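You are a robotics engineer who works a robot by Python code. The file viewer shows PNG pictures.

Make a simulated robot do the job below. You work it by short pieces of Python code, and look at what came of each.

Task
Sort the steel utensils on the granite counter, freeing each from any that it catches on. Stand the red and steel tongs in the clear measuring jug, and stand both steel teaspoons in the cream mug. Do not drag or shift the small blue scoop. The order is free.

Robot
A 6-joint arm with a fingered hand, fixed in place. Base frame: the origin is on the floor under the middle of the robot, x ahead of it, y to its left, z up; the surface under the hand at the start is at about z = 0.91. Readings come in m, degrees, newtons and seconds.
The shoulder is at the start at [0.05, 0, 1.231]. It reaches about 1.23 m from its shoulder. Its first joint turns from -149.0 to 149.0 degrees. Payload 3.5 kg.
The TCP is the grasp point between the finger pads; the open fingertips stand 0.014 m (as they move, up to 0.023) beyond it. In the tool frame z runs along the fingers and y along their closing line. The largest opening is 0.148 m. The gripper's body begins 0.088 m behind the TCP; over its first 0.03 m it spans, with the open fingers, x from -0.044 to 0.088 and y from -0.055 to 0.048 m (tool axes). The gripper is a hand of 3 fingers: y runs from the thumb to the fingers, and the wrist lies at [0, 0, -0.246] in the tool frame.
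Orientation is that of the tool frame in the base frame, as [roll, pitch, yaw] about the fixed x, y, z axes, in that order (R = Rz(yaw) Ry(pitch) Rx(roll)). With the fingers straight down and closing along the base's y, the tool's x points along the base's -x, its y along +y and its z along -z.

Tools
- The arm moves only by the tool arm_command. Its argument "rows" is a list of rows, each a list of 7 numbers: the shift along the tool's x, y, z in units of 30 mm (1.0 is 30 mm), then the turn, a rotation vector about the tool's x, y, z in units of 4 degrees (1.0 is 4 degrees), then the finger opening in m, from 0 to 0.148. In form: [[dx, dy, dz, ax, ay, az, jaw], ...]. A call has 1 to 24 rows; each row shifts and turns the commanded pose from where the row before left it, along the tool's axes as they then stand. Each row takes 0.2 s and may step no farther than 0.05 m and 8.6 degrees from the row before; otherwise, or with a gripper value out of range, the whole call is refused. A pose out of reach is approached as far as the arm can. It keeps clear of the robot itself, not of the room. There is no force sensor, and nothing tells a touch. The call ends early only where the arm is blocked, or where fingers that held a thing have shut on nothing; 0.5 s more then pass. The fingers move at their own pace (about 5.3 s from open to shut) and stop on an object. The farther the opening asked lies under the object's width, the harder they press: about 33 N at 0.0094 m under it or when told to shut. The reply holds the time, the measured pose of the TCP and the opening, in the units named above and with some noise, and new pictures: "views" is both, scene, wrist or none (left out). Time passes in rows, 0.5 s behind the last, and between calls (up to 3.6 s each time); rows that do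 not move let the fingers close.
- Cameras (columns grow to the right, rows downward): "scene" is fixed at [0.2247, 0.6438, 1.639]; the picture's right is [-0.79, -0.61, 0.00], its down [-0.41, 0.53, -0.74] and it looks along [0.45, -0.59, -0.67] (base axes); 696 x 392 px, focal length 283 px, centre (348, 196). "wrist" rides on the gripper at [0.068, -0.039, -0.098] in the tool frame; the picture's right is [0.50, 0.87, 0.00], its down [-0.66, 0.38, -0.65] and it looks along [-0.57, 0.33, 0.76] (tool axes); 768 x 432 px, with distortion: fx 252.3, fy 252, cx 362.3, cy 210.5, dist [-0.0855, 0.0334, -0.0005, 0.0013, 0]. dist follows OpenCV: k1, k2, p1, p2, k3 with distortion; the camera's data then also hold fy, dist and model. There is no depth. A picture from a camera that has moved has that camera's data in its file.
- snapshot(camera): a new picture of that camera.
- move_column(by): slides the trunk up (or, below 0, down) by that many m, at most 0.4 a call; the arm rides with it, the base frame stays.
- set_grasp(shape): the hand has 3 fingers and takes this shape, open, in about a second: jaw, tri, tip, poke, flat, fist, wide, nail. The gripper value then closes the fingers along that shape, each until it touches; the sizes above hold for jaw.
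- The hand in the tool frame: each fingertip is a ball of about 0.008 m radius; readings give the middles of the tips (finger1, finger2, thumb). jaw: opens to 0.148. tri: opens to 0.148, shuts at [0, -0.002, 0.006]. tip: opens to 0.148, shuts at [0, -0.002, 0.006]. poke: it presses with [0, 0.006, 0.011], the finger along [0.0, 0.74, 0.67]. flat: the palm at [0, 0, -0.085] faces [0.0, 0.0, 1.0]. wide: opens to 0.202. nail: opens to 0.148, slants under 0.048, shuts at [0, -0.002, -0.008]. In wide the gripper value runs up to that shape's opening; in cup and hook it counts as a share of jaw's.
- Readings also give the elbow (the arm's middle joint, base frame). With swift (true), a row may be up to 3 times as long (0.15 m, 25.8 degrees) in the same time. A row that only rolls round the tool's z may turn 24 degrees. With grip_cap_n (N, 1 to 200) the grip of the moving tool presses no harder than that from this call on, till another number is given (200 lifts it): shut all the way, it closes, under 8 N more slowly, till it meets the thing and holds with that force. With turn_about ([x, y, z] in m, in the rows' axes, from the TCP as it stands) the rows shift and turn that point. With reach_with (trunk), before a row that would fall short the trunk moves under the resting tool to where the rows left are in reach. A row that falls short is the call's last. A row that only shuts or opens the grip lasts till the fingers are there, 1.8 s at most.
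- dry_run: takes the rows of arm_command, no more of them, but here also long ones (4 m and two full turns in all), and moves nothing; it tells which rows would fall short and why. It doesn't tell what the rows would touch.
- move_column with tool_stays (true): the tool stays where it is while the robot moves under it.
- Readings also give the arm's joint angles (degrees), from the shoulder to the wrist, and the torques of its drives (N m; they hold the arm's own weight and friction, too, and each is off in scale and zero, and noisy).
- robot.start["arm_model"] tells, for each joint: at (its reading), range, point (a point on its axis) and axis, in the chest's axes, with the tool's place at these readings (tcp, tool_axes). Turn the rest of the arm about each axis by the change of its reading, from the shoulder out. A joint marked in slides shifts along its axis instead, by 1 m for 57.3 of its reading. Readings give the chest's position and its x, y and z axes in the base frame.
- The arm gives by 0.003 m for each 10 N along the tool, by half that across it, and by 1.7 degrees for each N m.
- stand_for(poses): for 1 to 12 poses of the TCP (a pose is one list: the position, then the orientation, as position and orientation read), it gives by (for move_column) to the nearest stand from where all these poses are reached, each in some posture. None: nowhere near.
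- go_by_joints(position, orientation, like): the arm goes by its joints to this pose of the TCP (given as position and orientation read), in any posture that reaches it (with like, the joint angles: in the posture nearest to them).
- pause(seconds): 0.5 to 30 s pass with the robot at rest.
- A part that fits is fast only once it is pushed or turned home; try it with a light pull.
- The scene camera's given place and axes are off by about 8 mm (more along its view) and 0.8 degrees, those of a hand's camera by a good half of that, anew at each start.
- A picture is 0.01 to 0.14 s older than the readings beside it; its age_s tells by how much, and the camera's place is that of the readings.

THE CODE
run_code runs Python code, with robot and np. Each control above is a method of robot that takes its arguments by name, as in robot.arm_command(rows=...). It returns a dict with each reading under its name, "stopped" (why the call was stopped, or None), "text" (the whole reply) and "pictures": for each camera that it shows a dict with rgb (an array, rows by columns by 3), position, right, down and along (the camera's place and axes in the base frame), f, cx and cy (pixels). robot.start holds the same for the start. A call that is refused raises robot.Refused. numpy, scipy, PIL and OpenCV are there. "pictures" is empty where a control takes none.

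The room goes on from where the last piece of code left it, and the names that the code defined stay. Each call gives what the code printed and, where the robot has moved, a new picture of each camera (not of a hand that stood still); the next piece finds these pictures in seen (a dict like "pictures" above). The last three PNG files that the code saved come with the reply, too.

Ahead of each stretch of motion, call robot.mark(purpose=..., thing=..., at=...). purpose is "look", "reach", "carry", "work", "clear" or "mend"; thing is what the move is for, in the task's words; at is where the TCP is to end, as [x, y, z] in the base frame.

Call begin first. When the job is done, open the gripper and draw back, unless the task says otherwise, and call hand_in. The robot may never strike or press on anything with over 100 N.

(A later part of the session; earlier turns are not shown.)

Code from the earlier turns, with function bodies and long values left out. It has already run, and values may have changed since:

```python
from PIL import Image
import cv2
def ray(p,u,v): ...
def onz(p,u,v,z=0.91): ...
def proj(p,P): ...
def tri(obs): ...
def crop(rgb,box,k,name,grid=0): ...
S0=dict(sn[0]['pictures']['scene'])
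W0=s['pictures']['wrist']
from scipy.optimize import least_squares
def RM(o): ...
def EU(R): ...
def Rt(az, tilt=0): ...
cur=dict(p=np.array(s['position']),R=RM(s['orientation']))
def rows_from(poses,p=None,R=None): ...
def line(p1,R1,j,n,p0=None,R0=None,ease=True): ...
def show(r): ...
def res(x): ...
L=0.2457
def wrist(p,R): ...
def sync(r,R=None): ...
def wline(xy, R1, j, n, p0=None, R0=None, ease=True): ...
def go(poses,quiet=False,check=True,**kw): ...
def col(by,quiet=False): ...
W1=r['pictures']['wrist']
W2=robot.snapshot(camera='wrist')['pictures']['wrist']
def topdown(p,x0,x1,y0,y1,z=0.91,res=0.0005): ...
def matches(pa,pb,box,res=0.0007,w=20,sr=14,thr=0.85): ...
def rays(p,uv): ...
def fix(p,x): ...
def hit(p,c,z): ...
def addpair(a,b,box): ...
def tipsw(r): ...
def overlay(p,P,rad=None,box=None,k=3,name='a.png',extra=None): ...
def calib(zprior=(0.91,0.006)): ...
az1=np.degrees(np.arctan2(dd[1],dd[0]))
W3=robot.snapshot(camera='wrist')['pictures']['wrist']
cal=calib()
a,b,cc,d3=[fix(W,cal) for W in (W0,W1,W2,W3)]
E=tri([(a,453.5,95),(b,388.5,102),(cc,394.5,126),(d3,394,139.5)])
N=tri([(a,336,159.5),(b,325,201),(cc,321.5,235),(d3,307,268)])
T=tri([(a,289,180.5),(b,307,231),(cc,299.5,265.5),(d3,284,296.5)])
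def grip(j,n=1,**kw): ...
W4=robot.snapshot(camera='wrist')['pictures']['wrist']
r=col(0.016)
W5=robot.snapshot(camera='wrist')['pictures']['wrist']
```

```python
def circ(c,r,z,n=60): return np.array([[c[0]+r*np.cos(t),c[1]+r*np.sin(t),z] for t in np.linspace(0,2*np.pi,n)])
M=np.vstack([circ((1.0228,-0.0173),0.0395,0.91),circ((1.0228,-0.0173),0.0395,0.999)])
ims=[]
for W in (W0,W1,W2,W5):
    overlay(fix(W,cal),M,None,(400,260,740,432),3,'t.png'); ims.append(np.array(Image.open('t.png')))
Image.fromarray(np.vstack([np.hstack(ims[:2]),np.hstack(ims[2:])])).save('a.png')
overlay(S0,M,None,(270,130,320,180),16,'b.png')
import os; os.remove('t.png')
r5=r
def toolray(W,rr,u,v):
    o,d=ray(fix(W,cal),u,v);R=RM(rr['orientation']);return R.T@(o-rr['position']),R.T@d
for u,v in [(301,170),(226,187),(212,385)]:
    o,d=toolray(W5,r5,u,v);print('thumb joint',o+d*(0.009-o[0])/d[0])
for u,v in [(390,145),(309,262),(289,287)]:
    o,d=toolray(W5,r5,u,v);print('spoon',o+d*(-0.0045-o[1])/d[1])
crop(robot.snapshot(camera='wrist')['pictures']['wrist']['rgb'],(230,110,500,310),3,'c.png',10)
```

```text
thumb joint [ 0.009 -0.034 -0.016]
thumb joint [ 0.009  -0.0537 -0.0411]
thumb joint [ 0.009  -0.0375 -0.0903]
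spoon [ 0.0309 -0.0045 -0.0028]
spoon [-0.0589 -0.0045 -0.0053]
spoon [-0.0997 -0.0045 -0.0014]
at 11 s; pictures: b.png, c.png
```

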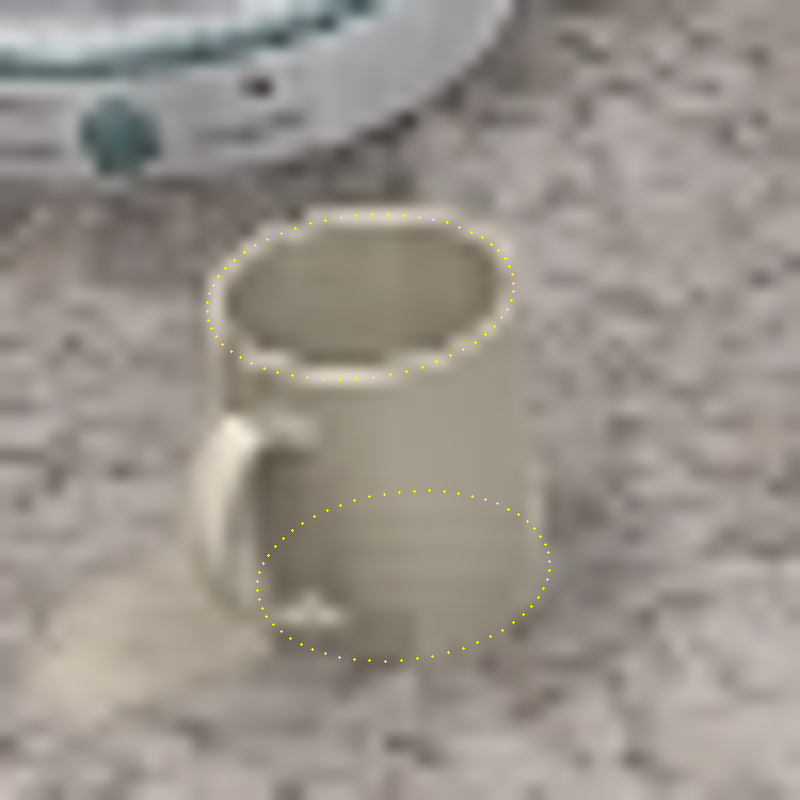

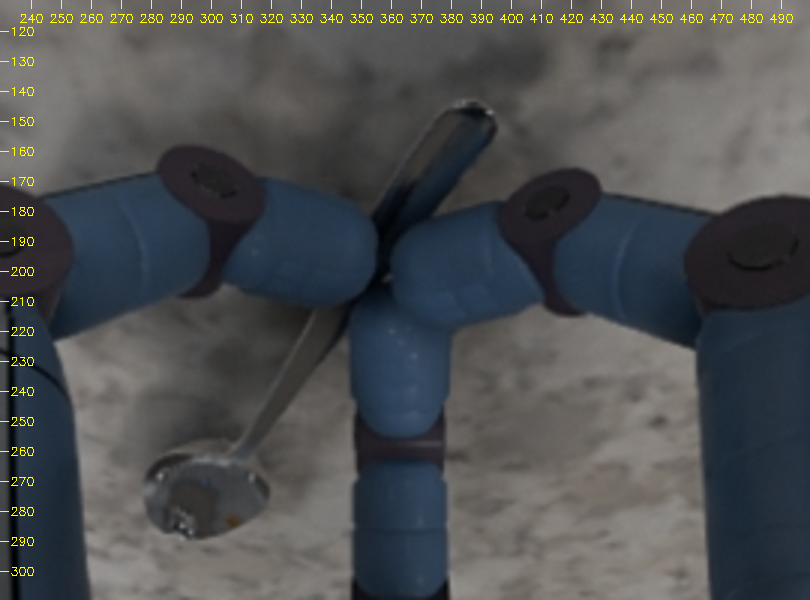

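View /workdir/runs/start0/a.png

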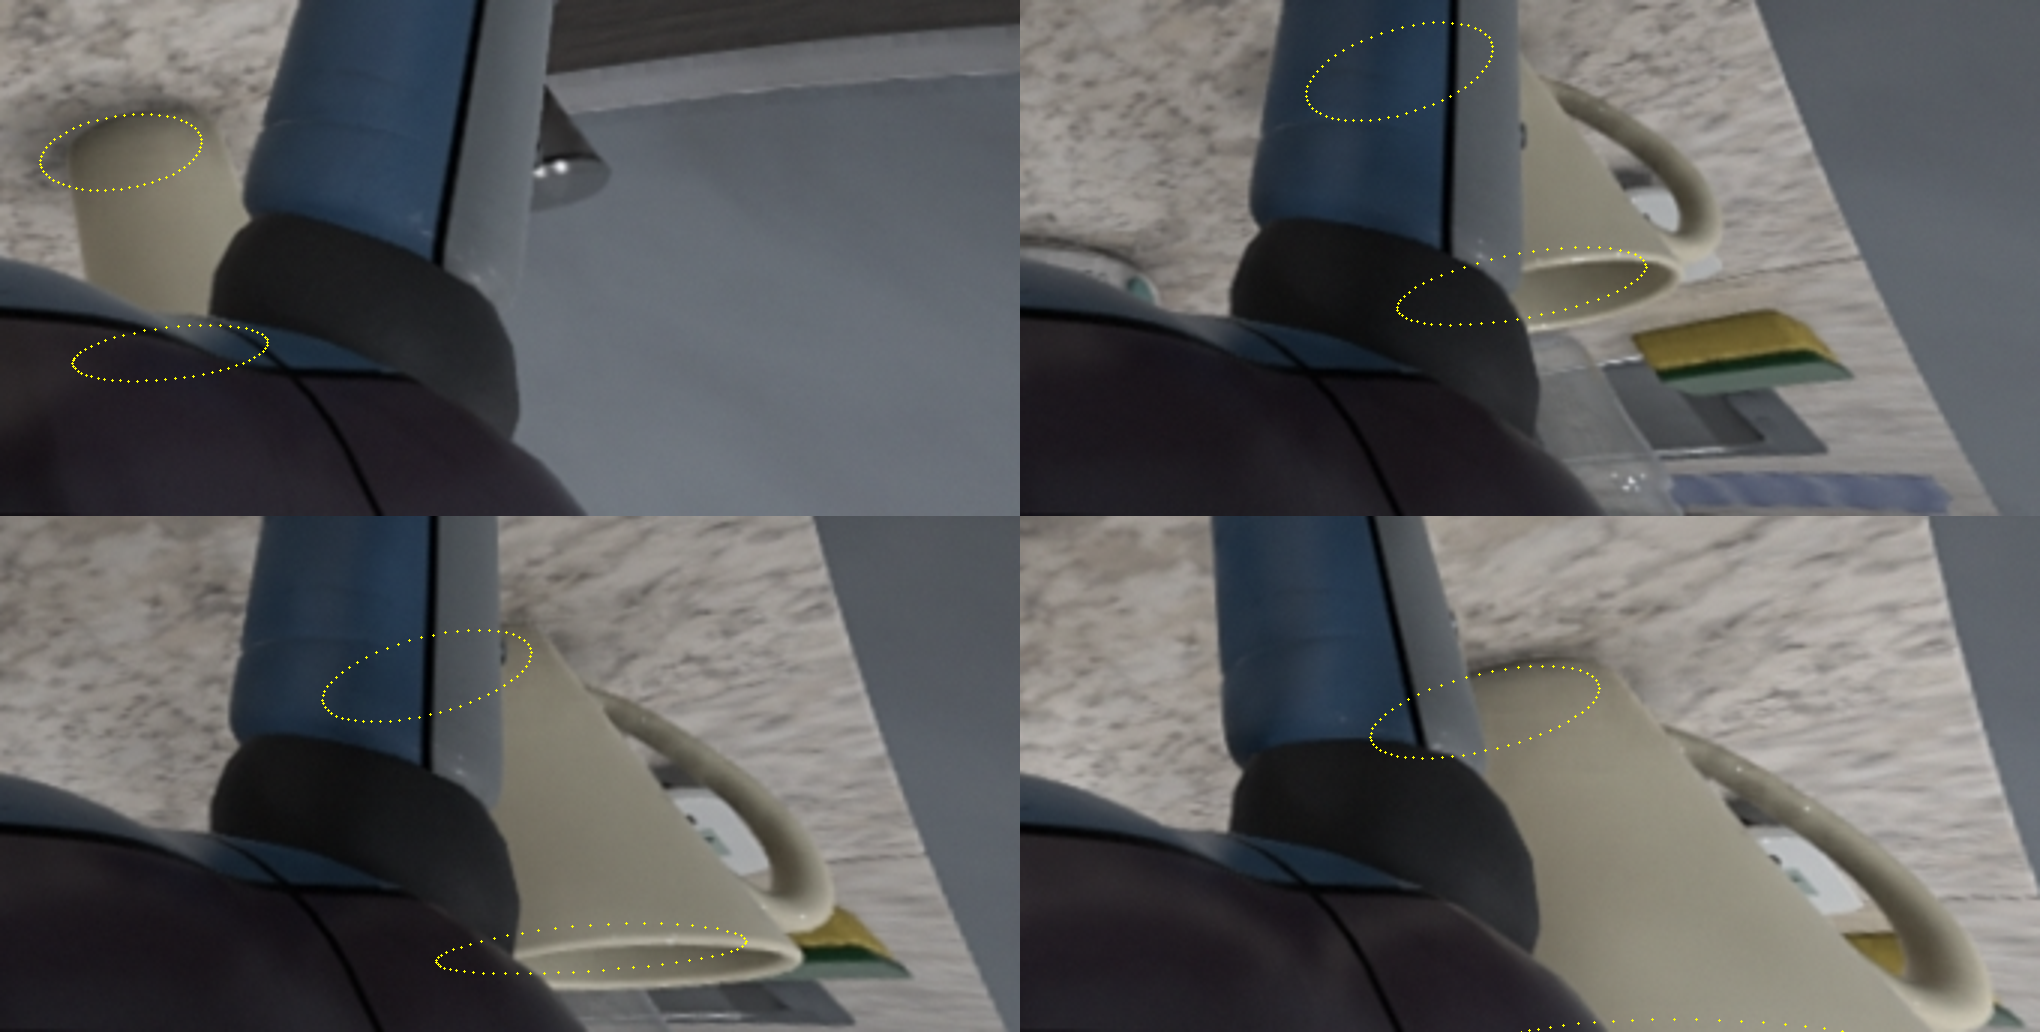

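```python
def pp(pts,ox,oy): return np.array([(400+(X-ox)/3-.5,260+(Y-oy)/3-.5) for X,Y in pts])
mobs=[(W1,1,pp([(1680,272),(1620,255),(1550,262),(1540,328),(1620,312)],1020,0)),(W2,1,pp([(803,958),(700,938),(600,942),(560,990),(700,985)],0,516)),(W0,0,pp([(70,155),(140,112),(218,135)],0,0)),(W5,0,pp([(1545,662),(1612,675)],1020,516))]
def res(x):
    o=[]
    for W,k,uv in mobs:
        q=proj(fix(W,cal),circ(x[:2],x[2] if k else x[4],x[3] if k else 0.911,1500)); o+=list(np.linalg.norm(q[None]-uv[:,None],axis=2).min(1))
    return np.r_[o,(x[2]-0.0395)/0.001]
f=least_squares(res,[1.013,-0.011,0.0395,1.0,0.037],diff_step=None,x_scale=0.01);print(f.x,f.fun)
mug=f.x[:2];rimz=f.x[3]
sm=lambda t:(lambda t:3*t*t-2*t**3)(np.clip(t,0,1))
def swing(xy,az0,az1,t0,t1,j,n,azr=(0,1),tr=(0,1),pr=(0,1)):
    wz=wrist(cur['p'],cur['R'])[2];out=[]
    for i in range(1,n+1):
        t=i/n; k=lambda r:sm((t-r[0])/(r[1]-r[0]))
        Q=Rt(az0+(az1-az0)*k(azr),t0+(t1-t0)*k(tr)); q=cur['p'][:2]+(np.array(xy[:2])-cur['p'][:2])*k(pr)
        out.append((np.r_[q,wz+L*Q[2,2]],Q,j))
    return out
def hv(az): return np.array([np.cos(np.radians(az)),np.sin(np.radians(az))])
def report(P,pt,c=None,dz=0):
    rows=np.array(rows_from(P))
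    for (q,Q,j),row in zip(P,rows):
        t=q+Q@pt+[0,0,dz]; print(q+[0,0,dz],'w',wrist(q,Q)[:2],'pt',t,'' if c is None else round(np.linalg.norm(t[:2]-c),3),round(np.linalg.norm(row[:3])*.03,3),round(np.linalg.norm(row[3:6])*4,1))
Rm=Rt(55,68); tgt=mug+hv(55)*0.022+Rm[:2,1]*0.0045
P=swing(tgt,az1,55,0,68,0,24,azr=(0,0.95),tr=(0,0.75),pr=(0.05,1)); report(P,np.array([-0.102,-0.0045,0]),mug,0.04)
print(robot.dry_run(rows=rows_from(P))['text'])
```

```text
[ 1.0136 -0.0139  0.0386  1.0039  0.036 ] [ 1.5373  0.4054  0.4556  0.547   0.7251  0.0657  1.3106  1.0293  0.7106
  0.8301  1.4258  0.6733  1.449   0.1931  0.2664 -0.9291]
[ 0.8163 -0.2306  0.965 ] w [ 0.8185 -0.232 ] pt [ 0.9007 -0.2881  0.9639] 0.297 0.0 0.8
[ 0.8171 -0.2298  0.9652] w [ 0.8255 -0.2353] pt [ 0.8999 -0.2894  0.9611] 0.298 0.001 2.3
[ 0.8201 -0.2265  0.9659] w [ 0.8376 -0.2391] pt [ 0.9    -0.2894  0.957 ] 0.298 0.005 3.6
[ 0.8252 -0.221   0.9678] w [ 0.8538 -0.244 ] pt [ 0.9009 -0.2878  0.9525] 0.296 0.008 4.8
[ 0.8322 -0.2134  0.9711] w [ 0.8722 -0.2505] pt [ 0.9021 -0.2843  0.9485] 0.292 0.011 5.8
[ 0.8407 -0.2041  0.9765] w [ 0.8912 -0.2588] pt [ 0.9034 -0.2786  0.9456] 0.287 0.014 6.6
[ 0.8508 -0.1932  0.9843] w [ 0.9091 -0.2687] pt [ 0.9047 -0.2703  0.9447] 0.279 0.017 7.2
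[ 0.862  -0.181   0.9945] w [ 0.9243 -0.2797] pt [ 0.9061 -0.2593  0.946 ] 0.268 0.019 7.7
[ 0.8742 -0.1677  1.007 ] w [ 0.9355 -0.2907] pt [ 0.9079 -0.2454  0.95  ] 0.254 0.022 8.1
[ 0.8872 -0.1536  1.0215] w [ 0.9421 -0.3004] pt [ 0.9105 -0.2287  0.9564] 0.238 0.024 8.2
[ 0.9008 -0.1388  1.0374] w [ 0.944  -0.3076] pt [ 0.9143 -0.2096  0.9651] 0.219 0.026 8.2
[ 0.9147 -0.1237  1.054 ] w [ 0.9416 -0.311 ] pt [ 0.9195 -0.1887  0.9754] 0.199 0.026 8.1
[ 0.9287 -0.1084  1.0704] w [ 0.9361 -0.31  ] pt [ 0.9264 -0.1668  0.9867] 0.176 0.026 7.8
[ 0.9427 -0.0933  1.0857] w [ 0.9284 -0.3043] pt [ 0.9347 -0.1447  0.9979] 0.153 0.026 7.3
[ 0.9563 -0.0784  1.099 ] w [ 0.9199 -0.2942] pt [ 0.9442 -0.1234  1.0082] 0.13 0.024 6.7
[ 0.9695 -0.0642  1.1095] w [ 0.9117 -0.2805] pt [ 0.9543 -0.1036  1.0165] 0.108 0.022 6.0
[ 0.9819 -0.0507  1.1163] w [ 0.9047 -0.264 ] pt [ 0.9643 -0.086   1.0221] 0.087 0.02 5.2
[ 0.9933 -0.0382  1.1187] w [ 0.8996 -0.2459] pt [ 0.9735 -0.0712  1.0241] 0.07 0.017 4.4
[ 1.0036 -0.0271  1.1187] w [ 0.8965 -0.2281] pt [ 0.9817 -0.0587  1.0241] 0.055 0.015 3.8
[ 1.0125 -0.0174  1.1187] w [ 0.8948 -0.2125] pt [ 0.9889 -0.0478  1.0241] 0.042 0.013 3.1
[ 1.0198 -0.0095  1.1187] w [ 0.8946 -0.1998] pt [ 0.995  -0.0389  1.0241] 0.031 0.011 2.2
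[ 1.0253 -0.0035  1.1187] w [ 0.8957 -0.1909] pt [ 0.9998 -0.0324  1.0241] 0.023 0.008 1.3
[1.0287 0.0002 1.1187] w [ 0.898  -0.1864] pt [ 1.0031 -0.0285  1.0241] 0.018 0.005 0.3
[1.0299 0.0015 1.1187] w [ 0.8992 -0.1851] pt [ 1.0043 -0.0272  1.0241] 0.016 0.002 0.0
every row is in reach
fingertips at the last pose, as now bent (base frame): [[1.031, -0.007, 1.087], [1.028, -0.012, 1.075], [1.014, 0.003, 1.082]]
at 11 s; pictures: scene, wrist
```

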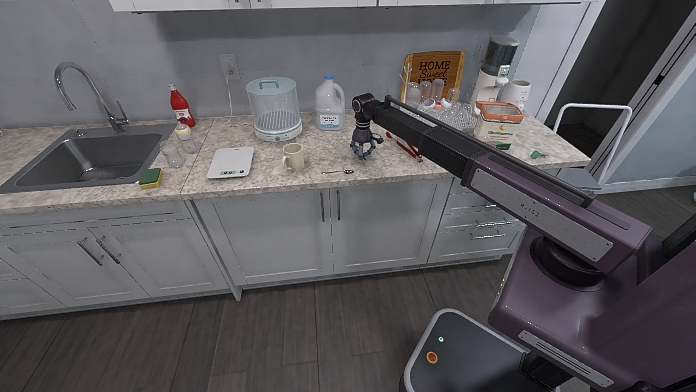

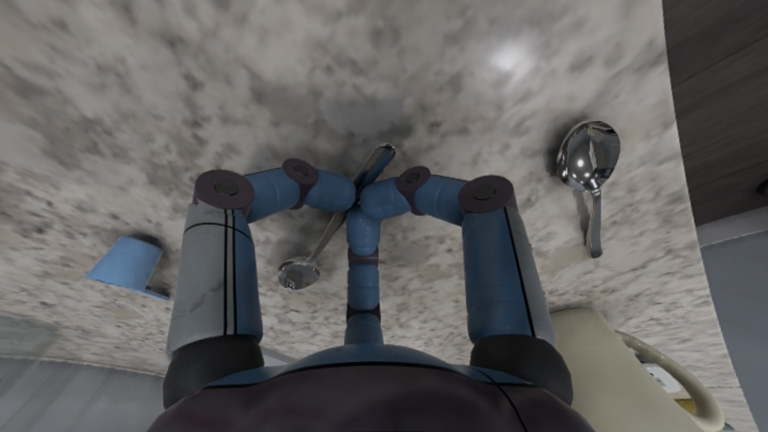

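```python
robot.mark(purpose='carry',thing='first steel teaspoon',at=[tgt[0],tgt[1],1.045])
r=col(0.042)
assert r['finger_gap']>0.005
r=go(swing(tgt,az1,55,0,68,0,24,azr=(0,0.95),tr=(0,0.75),pr=(0.05,1)))
def snapS(n=4):
    sn=[robot.snapshot(camera='scene')['pictures']['scene'] for i in range(n)]
    S=dict(sn[0]); S['rgb']=np.mean([x['rgb'] for x in sn],0); return S
def snapW(): return robot.snapshot(camera='wrist')['pictures']['wrist']
S6=snapS();W6=snapW();r6=r
crop(S6['rgb'],(260,80,440,190),8,'a.png',10)
overlay(fix(W6,cal),circ(mug,0.0386,rimz),None,(200,110,520,380),4,'b.png')
```

```text
t 12.2
stopped None
position [0.818, -0.2311, 0.9676]
orientation [180.0, 0.1, 148.9]
finger_gap 0.007
fingertips [[0.005, 0.003, -0.0088], [-0.007, 0.0041, -0.0105], [0.0011, -0.0115, -0.0094]]
joint angles [16.7, 0.0, 8.8, 11.9, -0.1, -89.9, -75.7]
joint torques [0.48, 0.04, -0.36, -0.24, -0.03, 0.02, -0.03]
chest position [0.0005, 0.0001, 1.2129]
cmd [ 0.8163 -0.2306  0.967 ]
t 18.1
stopped None
position [1.0295, 0.0024, 1.1198]
orientation [-179.5, -68.0, 54.7]
finger_gap 0.0051
fingertips [[0.005, 0.003, -0.0088], [-0.0086, 0.0036, -0.0091], [0.0011, -0.0115, -0.0094]]
joint angles [12.3, 0.0, 10.9, 13.7, 66.5, -69.3, 9.0]
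joint torques [-0.33, 0.04, 0.25, 0.23, 0.92, 0.14, 0.03]
chest position [0.0005, 0.0002, 1.2127]
cmd [1.0299 0.0015 1.1207] [180. -68.  55.]
at 18 s; pictures: scene, wrist, a.png, b.png
```

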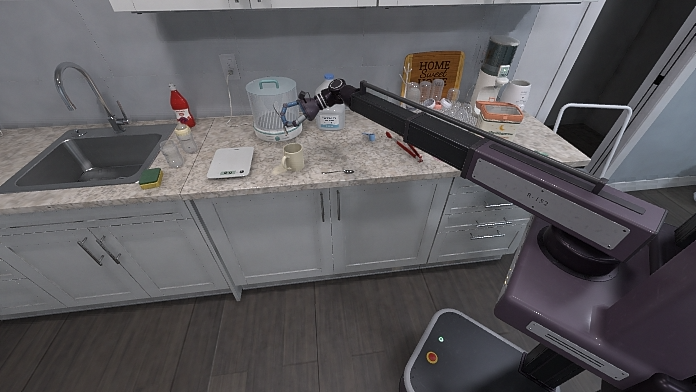

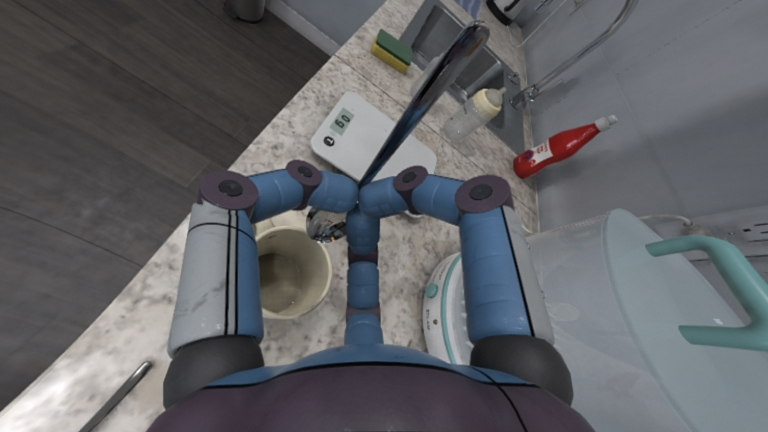

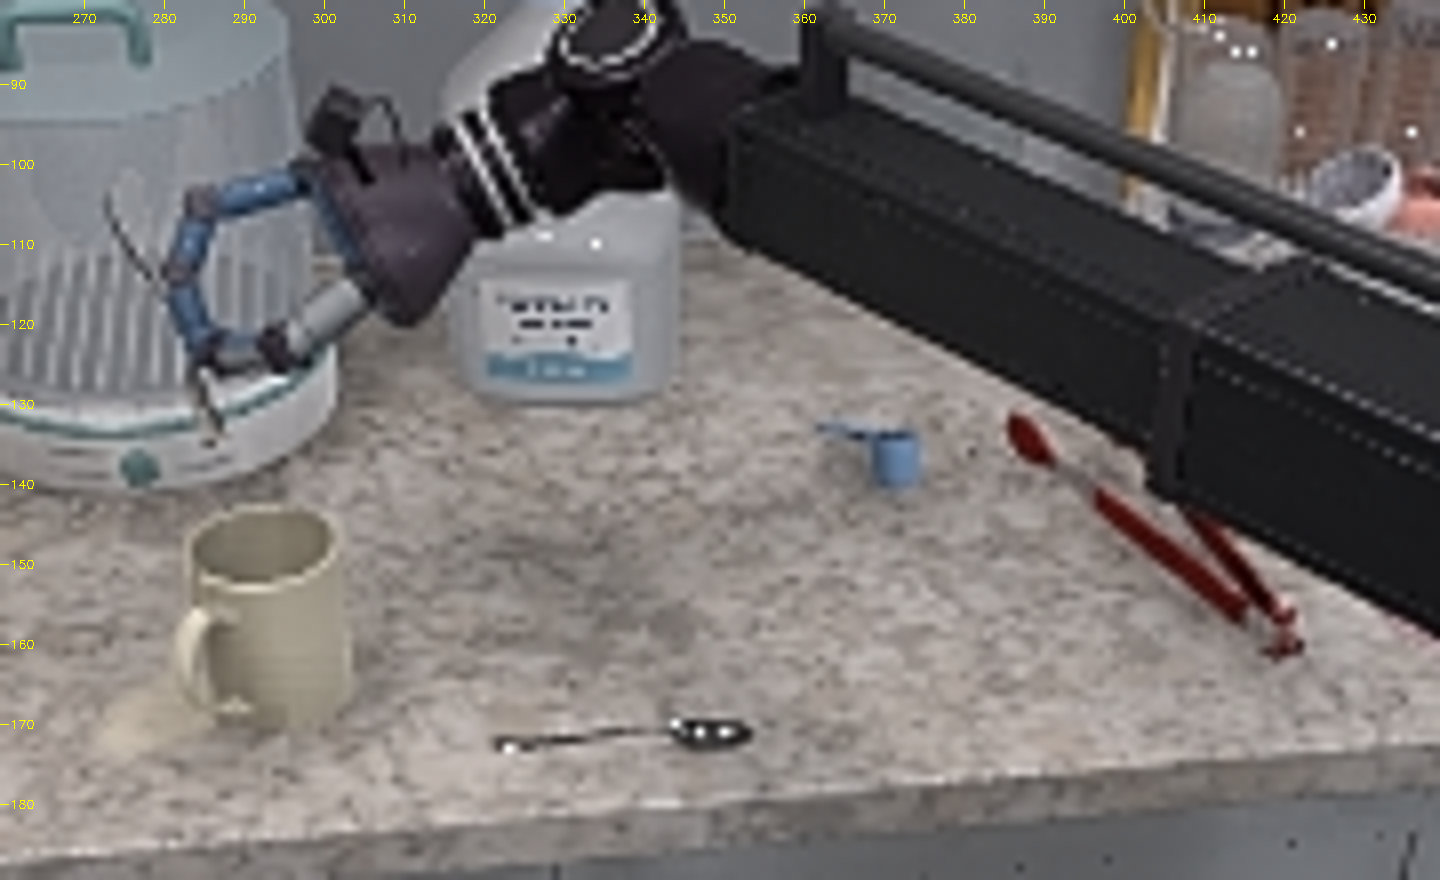

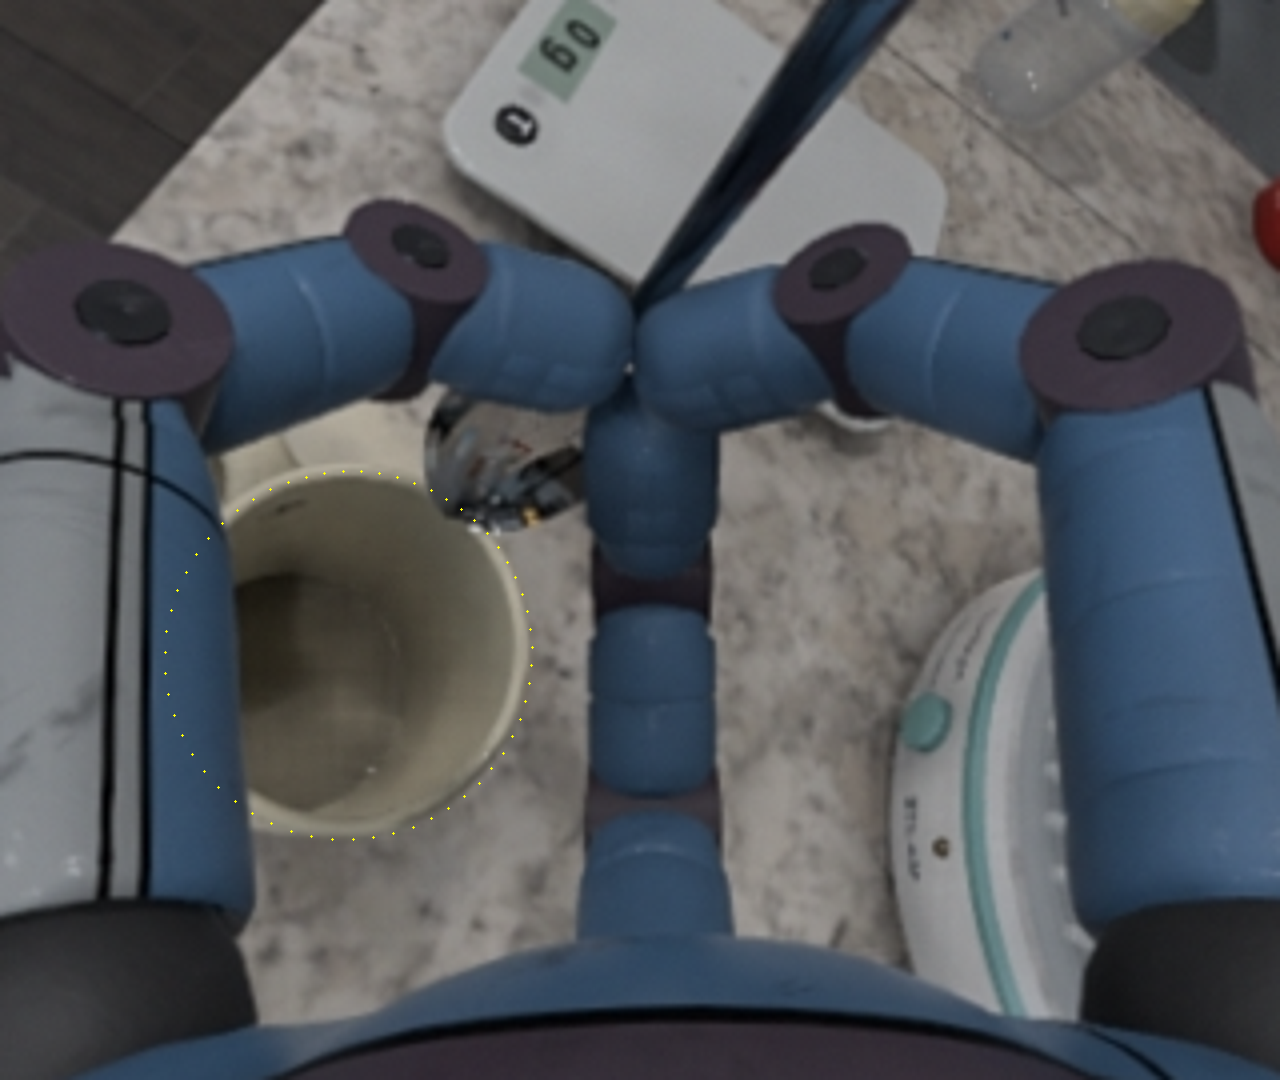

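```python
off=(proj(S0,[*mug,rimz])-proj(S0,[1.0228,-0.0173,0.999]))[0];print(off)
W=fix(W6,cal);R=RM(r6['orientation'])
for n,a,b in [('tip',(322,241.5),(286.7,135)),('end',(484,24),(273,104))]:
    X,e=tri([(W,*a),(S6,*(np.array(b)+off))]);print(n,X,e,R.T@(X-r6['position']),(X[:2]-mug)@hv(55),(X[:2]-mug)@hv(-35))
print(np.abs(snapW()['rgb'].astype(float)-W6['rgb'])[20:240,300:490].mean())
```

```text
[0.8256 0.0801]
tip [ 1.0246 -0.0064  1.0635] [0.0004, 0.0004] [-0.056   0.0012  0.0117] 0.012425155440108 0.004711065793576899
end [1.0382 0.0226 1.1992] [0.0002, 0.0002] [ 0.0817 -0.0047 -0.0098] 0.04402322627171849 -0.0008357892679348695
11.672057416267943
at 18 s; pictures: none, as the robot has not moved
```

```python
Wc=snapW(); Image.fromarray(Wc['rgb']).save('c.png')
t2=cur['p'][:2]-hv(55)*0.014-hv(-35)*0.003
r=go(wline(t2,cur['R'],0,3),quiet=True); print(r['finger_gap'])
r=col(1.046-cur['p'][2])
S7=snapS();W7=snapW();r7=r
crop(S7['rgb'],(260,100,360,180),12,'a.png',10)
```

```text
0.0051
t 20.2
stopped None
position [1.0206, -0.0073, 1.0438]
orientation [-179.5, -68.0, 54.8]
finger_gap 0.0051
fingertips [[0.005, 0.003, -0.0088], [-0.0086, 0.0036, -0.0091], [0.0011, -0.0115, -0.0094]]
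joint angles [13.0, 0.0, 10.7, 13.4, 66.6, -70.0, 8.6]
joint torques [0.48, 0.04, -0.35, -0.23, 1.05, 0.13, -0.02]
chest position [0.0004, -0.0, 1.1371]
cmd [ 1.0194 -0.0082  1.046 ]
at 20 s; pictures: scene, wrist, c.png, a.png
```

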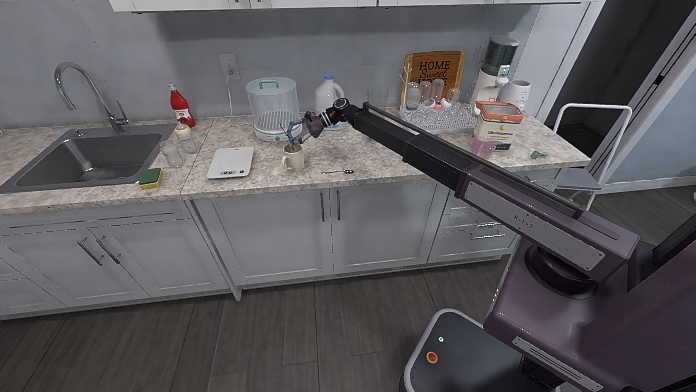

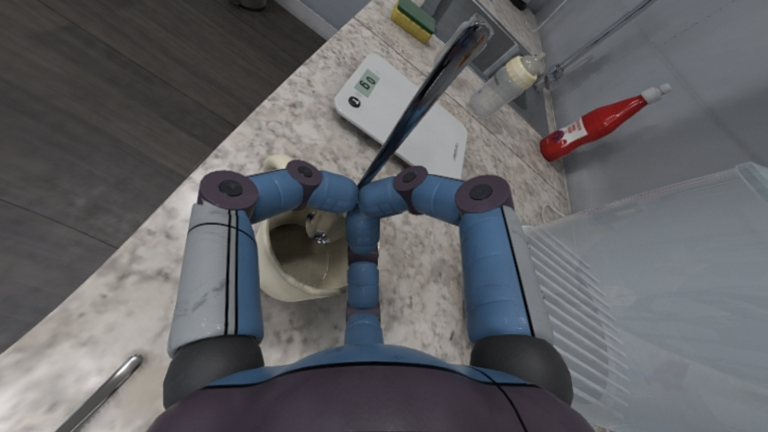

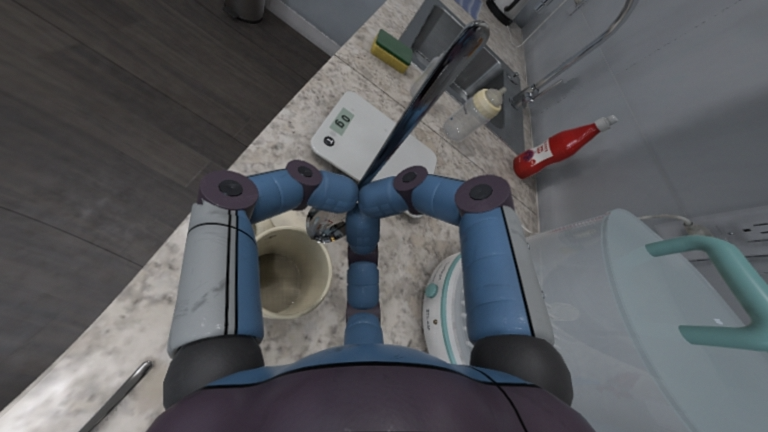

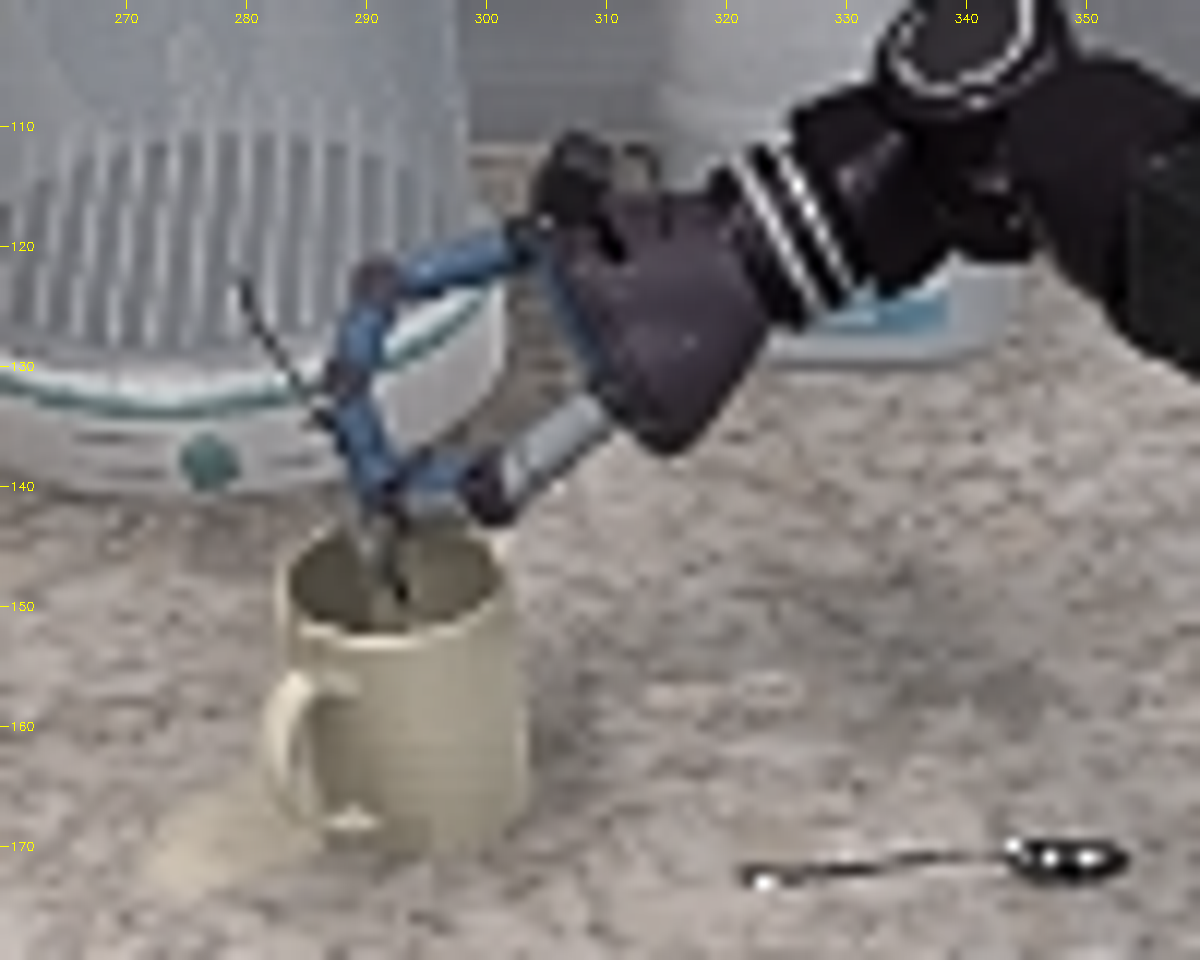

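```python
robot.mark(purpose='clear',thing='first steel teaspoon',at=list(cur['p']))
r=grip(0.018,1)
S8=snapS(8);W8=snapW();r8=r
crop(S8['rgb'],(260,100,360,180),12,'a.png',10)
crop(S8['rgb'],(345,50,445,130),12,'b.png',10)
```

```text
t 21.6
stopped None
position [1.0182, -0.0067, 1.0464]
orientation [-179.5, -67.9, 54.7]
finger_gap 0.0185
fingertips [[0.0149, 0.009, -0.0086], [-0.0139, 0.008, -0.0075], [0.0001, -0.0168, -0.0085]]
joint angles [13.0, 0.0, 10.7, 13.4, 66.6, -70.0, 8.7]
joint torques [-0.03, 0.04, -0.26, -0.23, 0.88, 0.12, 0.02]
chest position [0.0009, -0.0003, 1.1381]
cmd [ 1.0194 -0.0082  1.046 ] [180. -68.  55.]
at 22 s; pictures: scene, wrist, a.png, b.png
```

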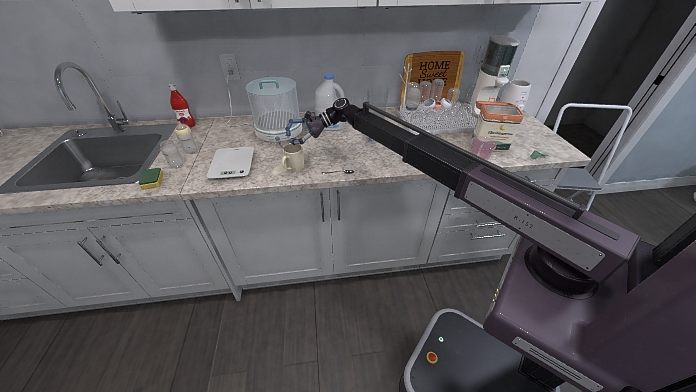

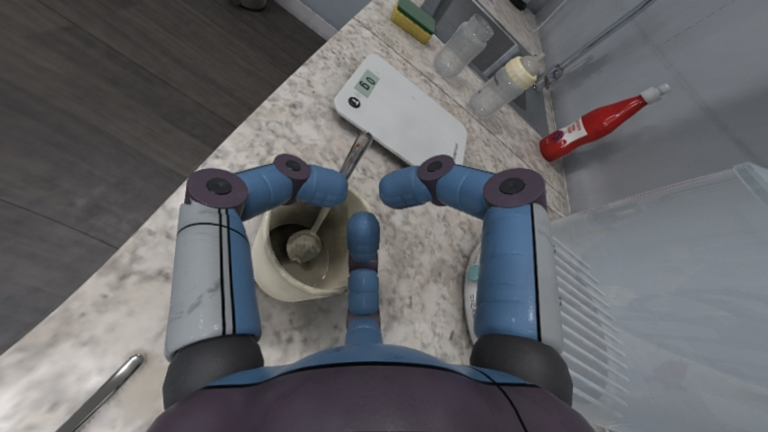

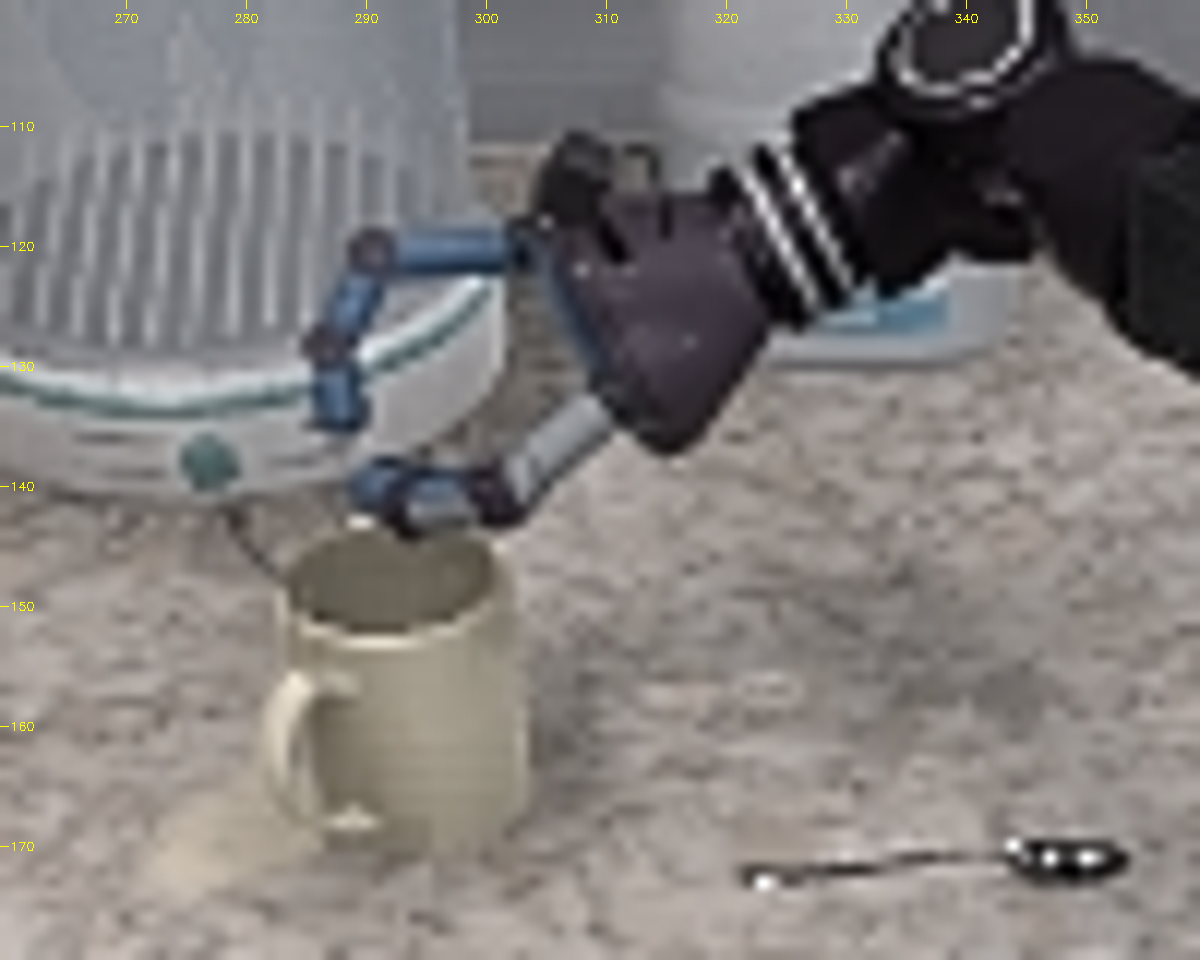

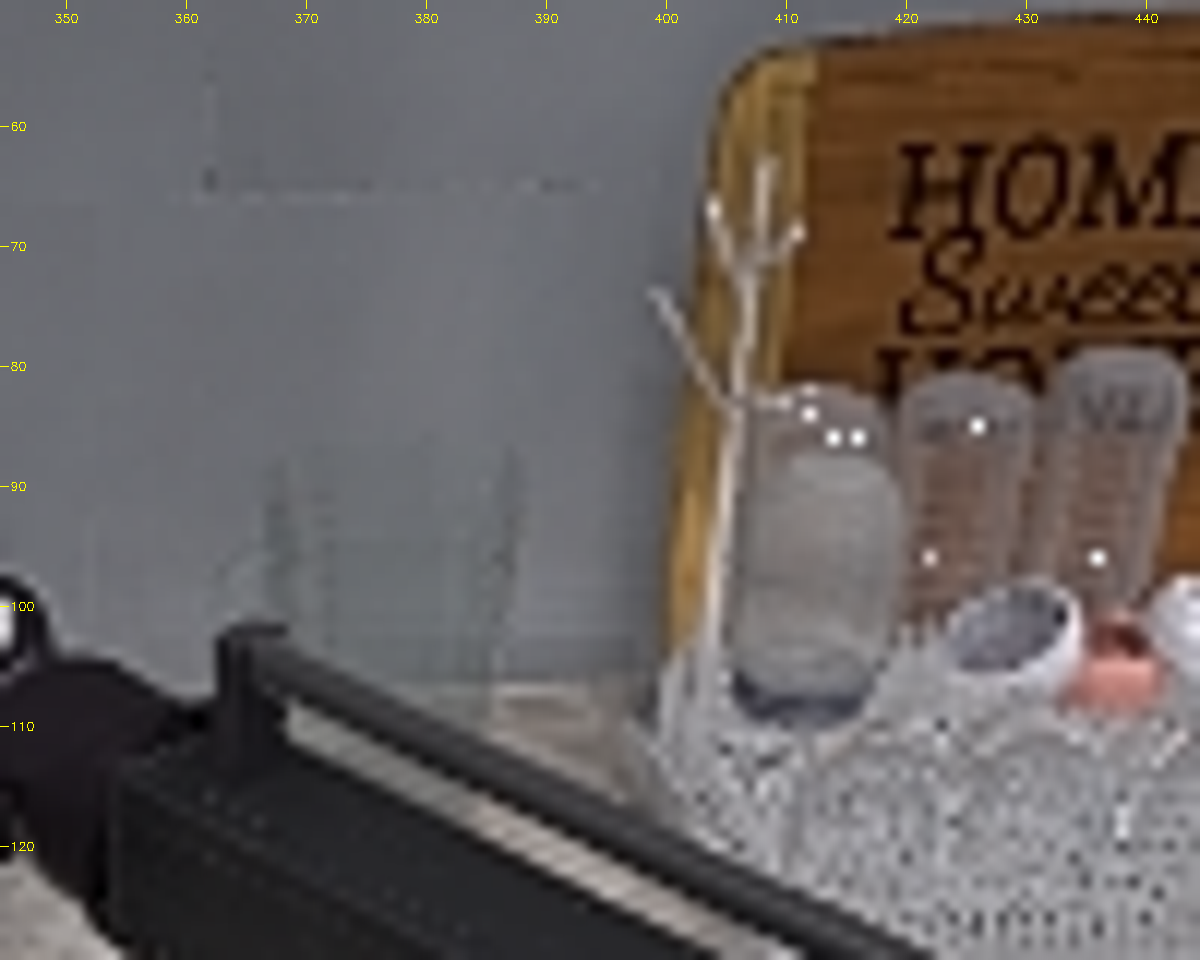

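```python
def td(p,box,z,res=0.0003,step=0.02):
    im,xs,ys=topdown(p,*box,z=z,res=res); im=np.ascontiguousarray(im)
    for x in np.arange(np.ceil(box[0]/step)*step,box[1],step):
        i=int((box[1]-x)/res); cv2.putText(im,'%.2f'%x,(2,i+4),0,.4,(255,255,0),1)
        for y in np.arange(np.ceil(box[2]/step)*step,box[3],step):
            j=int((box[3]-y)/res); cv2.circle(im,(j,i),1,(255,255,0),-1); cv2.putText(im,'%.2f'%y,(j-20,12),0,.4,(255,255,0),1)
    return im
E2=tri([(fix(W2,cal),577,247),(fix(W3,cal),609,272),(fix(W5,cal),595,257),(fix(W7,cal),141,356),(fix(W6,cal),151,362)]);print(E2)
box=(0.76,0.92,-0.16,-0.02)
Image.fromarray(np.vstack([np.hstack([td(fix(W,cal),box,z) for W in (W1,W2,W3,W5)]) for z in (0.913,0.921)])).save('a.png')
```

```text
(array([ 0.8955, -0.0471,  0.9101]), [0.0002, 0.0003, 0.0005, 0.0004, 0.001])
at 22 s; pictures: a.png
```

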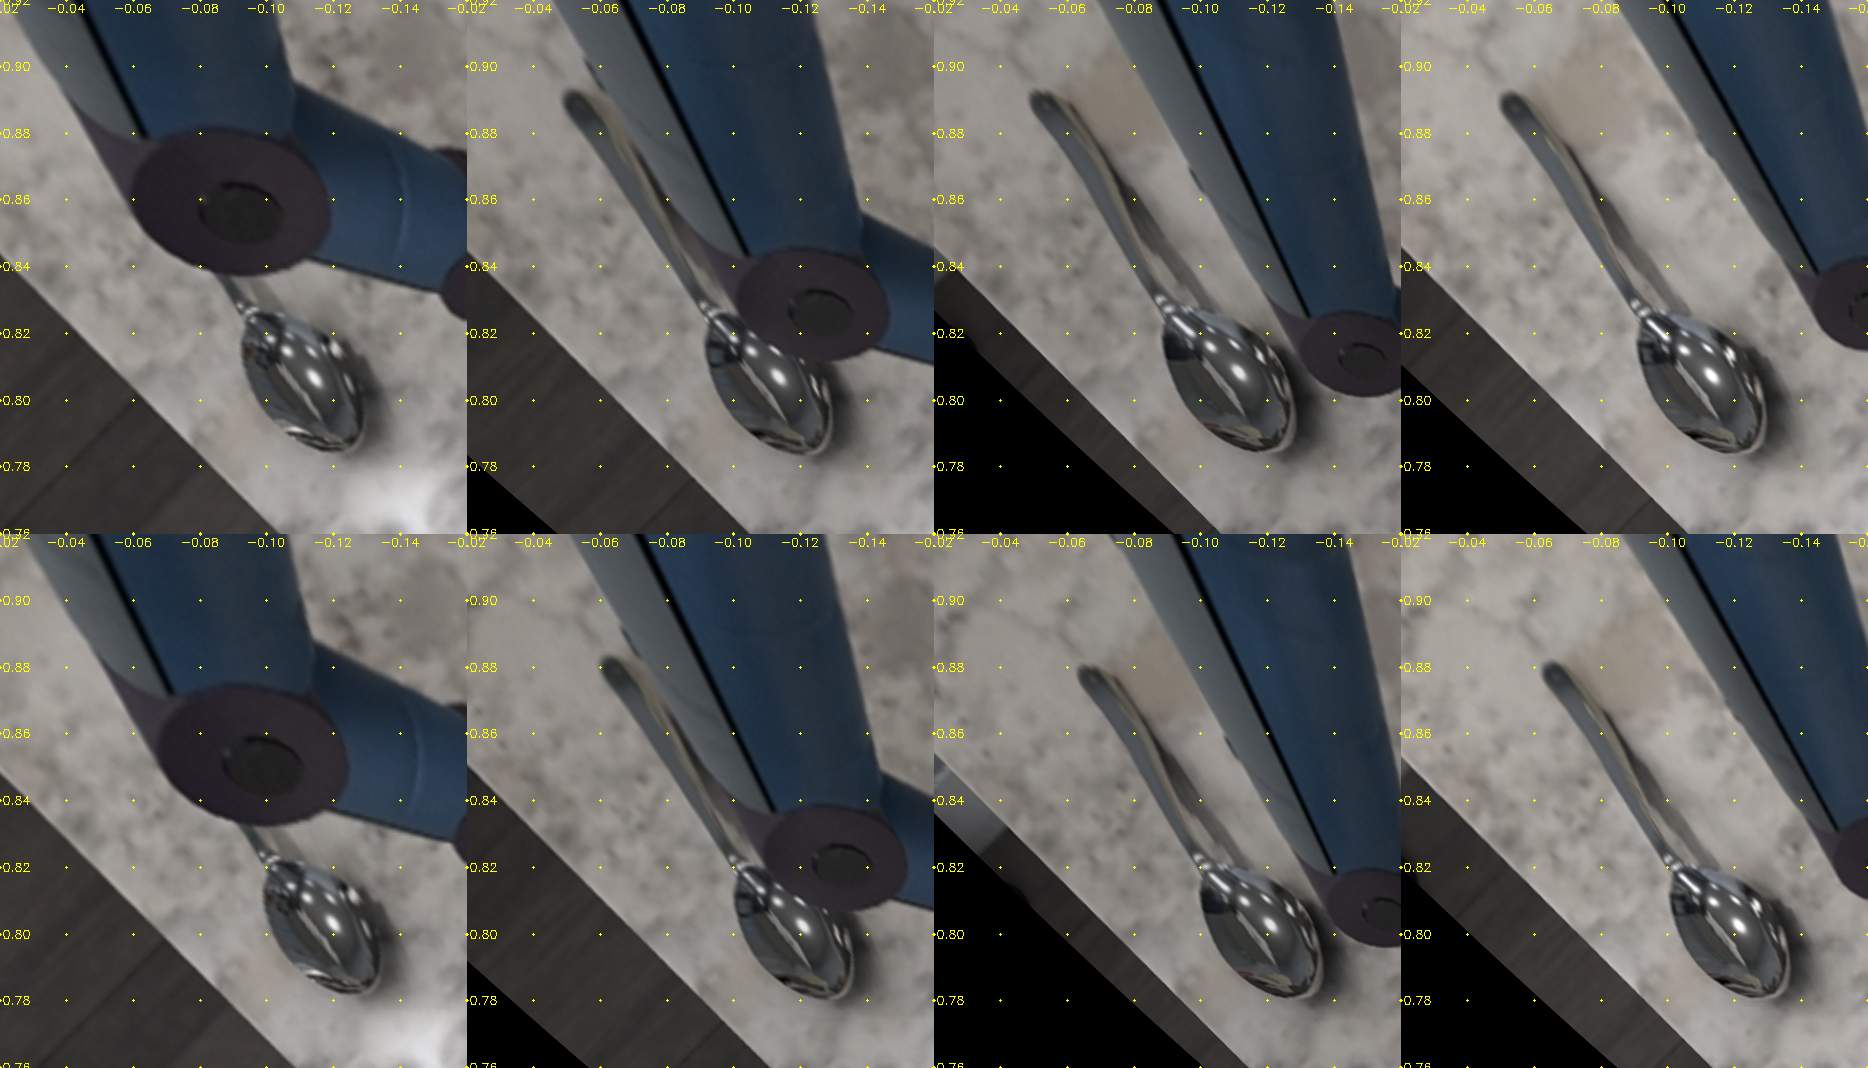

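```python
az2=36.4;R2=Rt(az2);g2=np.array([0.894,-0.049])-hv(az2)*0.031+R2[:2,1]*0.0048
robot.mark(purpose='clear',thing='first steel teaspoon',at=list(cur['p']+[0,0,0.052]))
r=col(0.052,quiet=True)
robot.mark(purpose='reach',thing='second steel teaspoon',at=[g2[0],g2[1],0.909])
P=swing(g2,55,az2,68,0,0.03,15,tr=(0.1,1),pr=(0,0.9)); report(P,np.array([0.055,0.032,-0.04]),mug)
r=go(P)
W9=snapW();r9=r
crop(W9['rgb'],(270,110,440,280),6,'a.png',10)
```

```text
[ 1.0171 -0.0092  1.098 ] w [ 0.8857 -0.1953] pt [ 1.0337 -0.0411  1.164 ] 0.034 0.003 0.2
[ 1.0107 -0.012   1.0969] w [ 0.8773 -0.1961] pt [ 1.0271 -0.0438  1.163 ] 0.033 0.007 0.7
[ 1.0008 -0.0162  1.0888] w [ 0.8663 -0.1951] pt [ 1.0181 -0.0464  1.1554] 0.033 0.013 2.3
[ 0.9882 -0.0216  1.0742] w [ 0.8541 -0.1917] pt [ 1.0076 -0.0487  1.1416] 0.035 0.02 4.0
[ 0.9737 -0.0278  1.055 ] w [ 0.8422 -0.1854] pt [ 0.9962 -0.0507  1.1229] 0.041 0.025 5.4
[ 0.9579 -0.0345  1.0333] w [ 0.8324 -0.1761] pt [ 0.9847 -0.0525  1.1012] 0.048 0.028 6.5
[ 0.9416 -0.0415  1.0113] w [ 0.8258 -0.1641] pt [ 0.9734 -0.0543  1.0782] 0.057 0.028 7.3
[ 0.9254 -0.0484  0.991 ] w [ 0.8232 -0.1498] pt [ 0.9629 -0.0562  1.0556] 0.066 0.027 7.7
[ 0.9101 -0.0549  0.9738] w [ 0.8247 -0.1344] pt [ 0.9535 -0.0583  1.0351] 0.075 0.024 7.7
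[ 0.8965 -0.0607  0.9608] w [ 0.8301 -0.119 ] pt [ 0.9454 -0.0605  1.0179] 0.083 0.02 7.5
[ 0.8852 -0.0656  0.952 ] w [ 0.8383 -0.1045] pt [ 0.939  -0.0625  1.0044] 0.089 0.015 6.9
[ 0.877  -0.0691  0.9471] w [ 0.8482 -0.0918] pt [ 0.9348 -0.0642  0.9949] 0.093 0.01 5.9
[ 0.8725 -0.071   0.9449] w [ 0.8587 -0.0815] pt [ 0.9333 -0.0649  0.9887] 0.095 0.005 4.7
[ 0.8719 -0.0713  0.9444] w [ 0.8682 -0.074 ] pt [ 0.9345 -0.0646  0.9854] 0.094 0.001 3.0
[ 0.8719 -0.0713  0.9443] w [ 0.8719 -0.0713] pt [ 0.9352 -0.0644  0.9843] 0.093 0.0 1.1
t 26.3
stopped None
position [0.8708, -0.0705, 0.9443]
orientation [-180.0, -0.1, 36.5]
finger_gap 0.0291
fingertips [[0.0193, 0.0123, -0.0073], [-0.0201, 0.0109, -0.0073], [-0.0007, -0.0234, -0.0083]]
joint angles [4.9, 0.0, 9.7, 12.3, 0.1, -89.9, 48.5]
joint torques [-0.37, 0.04, 0.08, 0.12, -0.04, -0.06, -0.03]
chest position [0.0001, 0.0008, 1.1905]
cmd [ 0.8719 -0.0713  0.9443] [180.    0.   36.4]
at 26 s; pictures: scene, wrist, a.png
```

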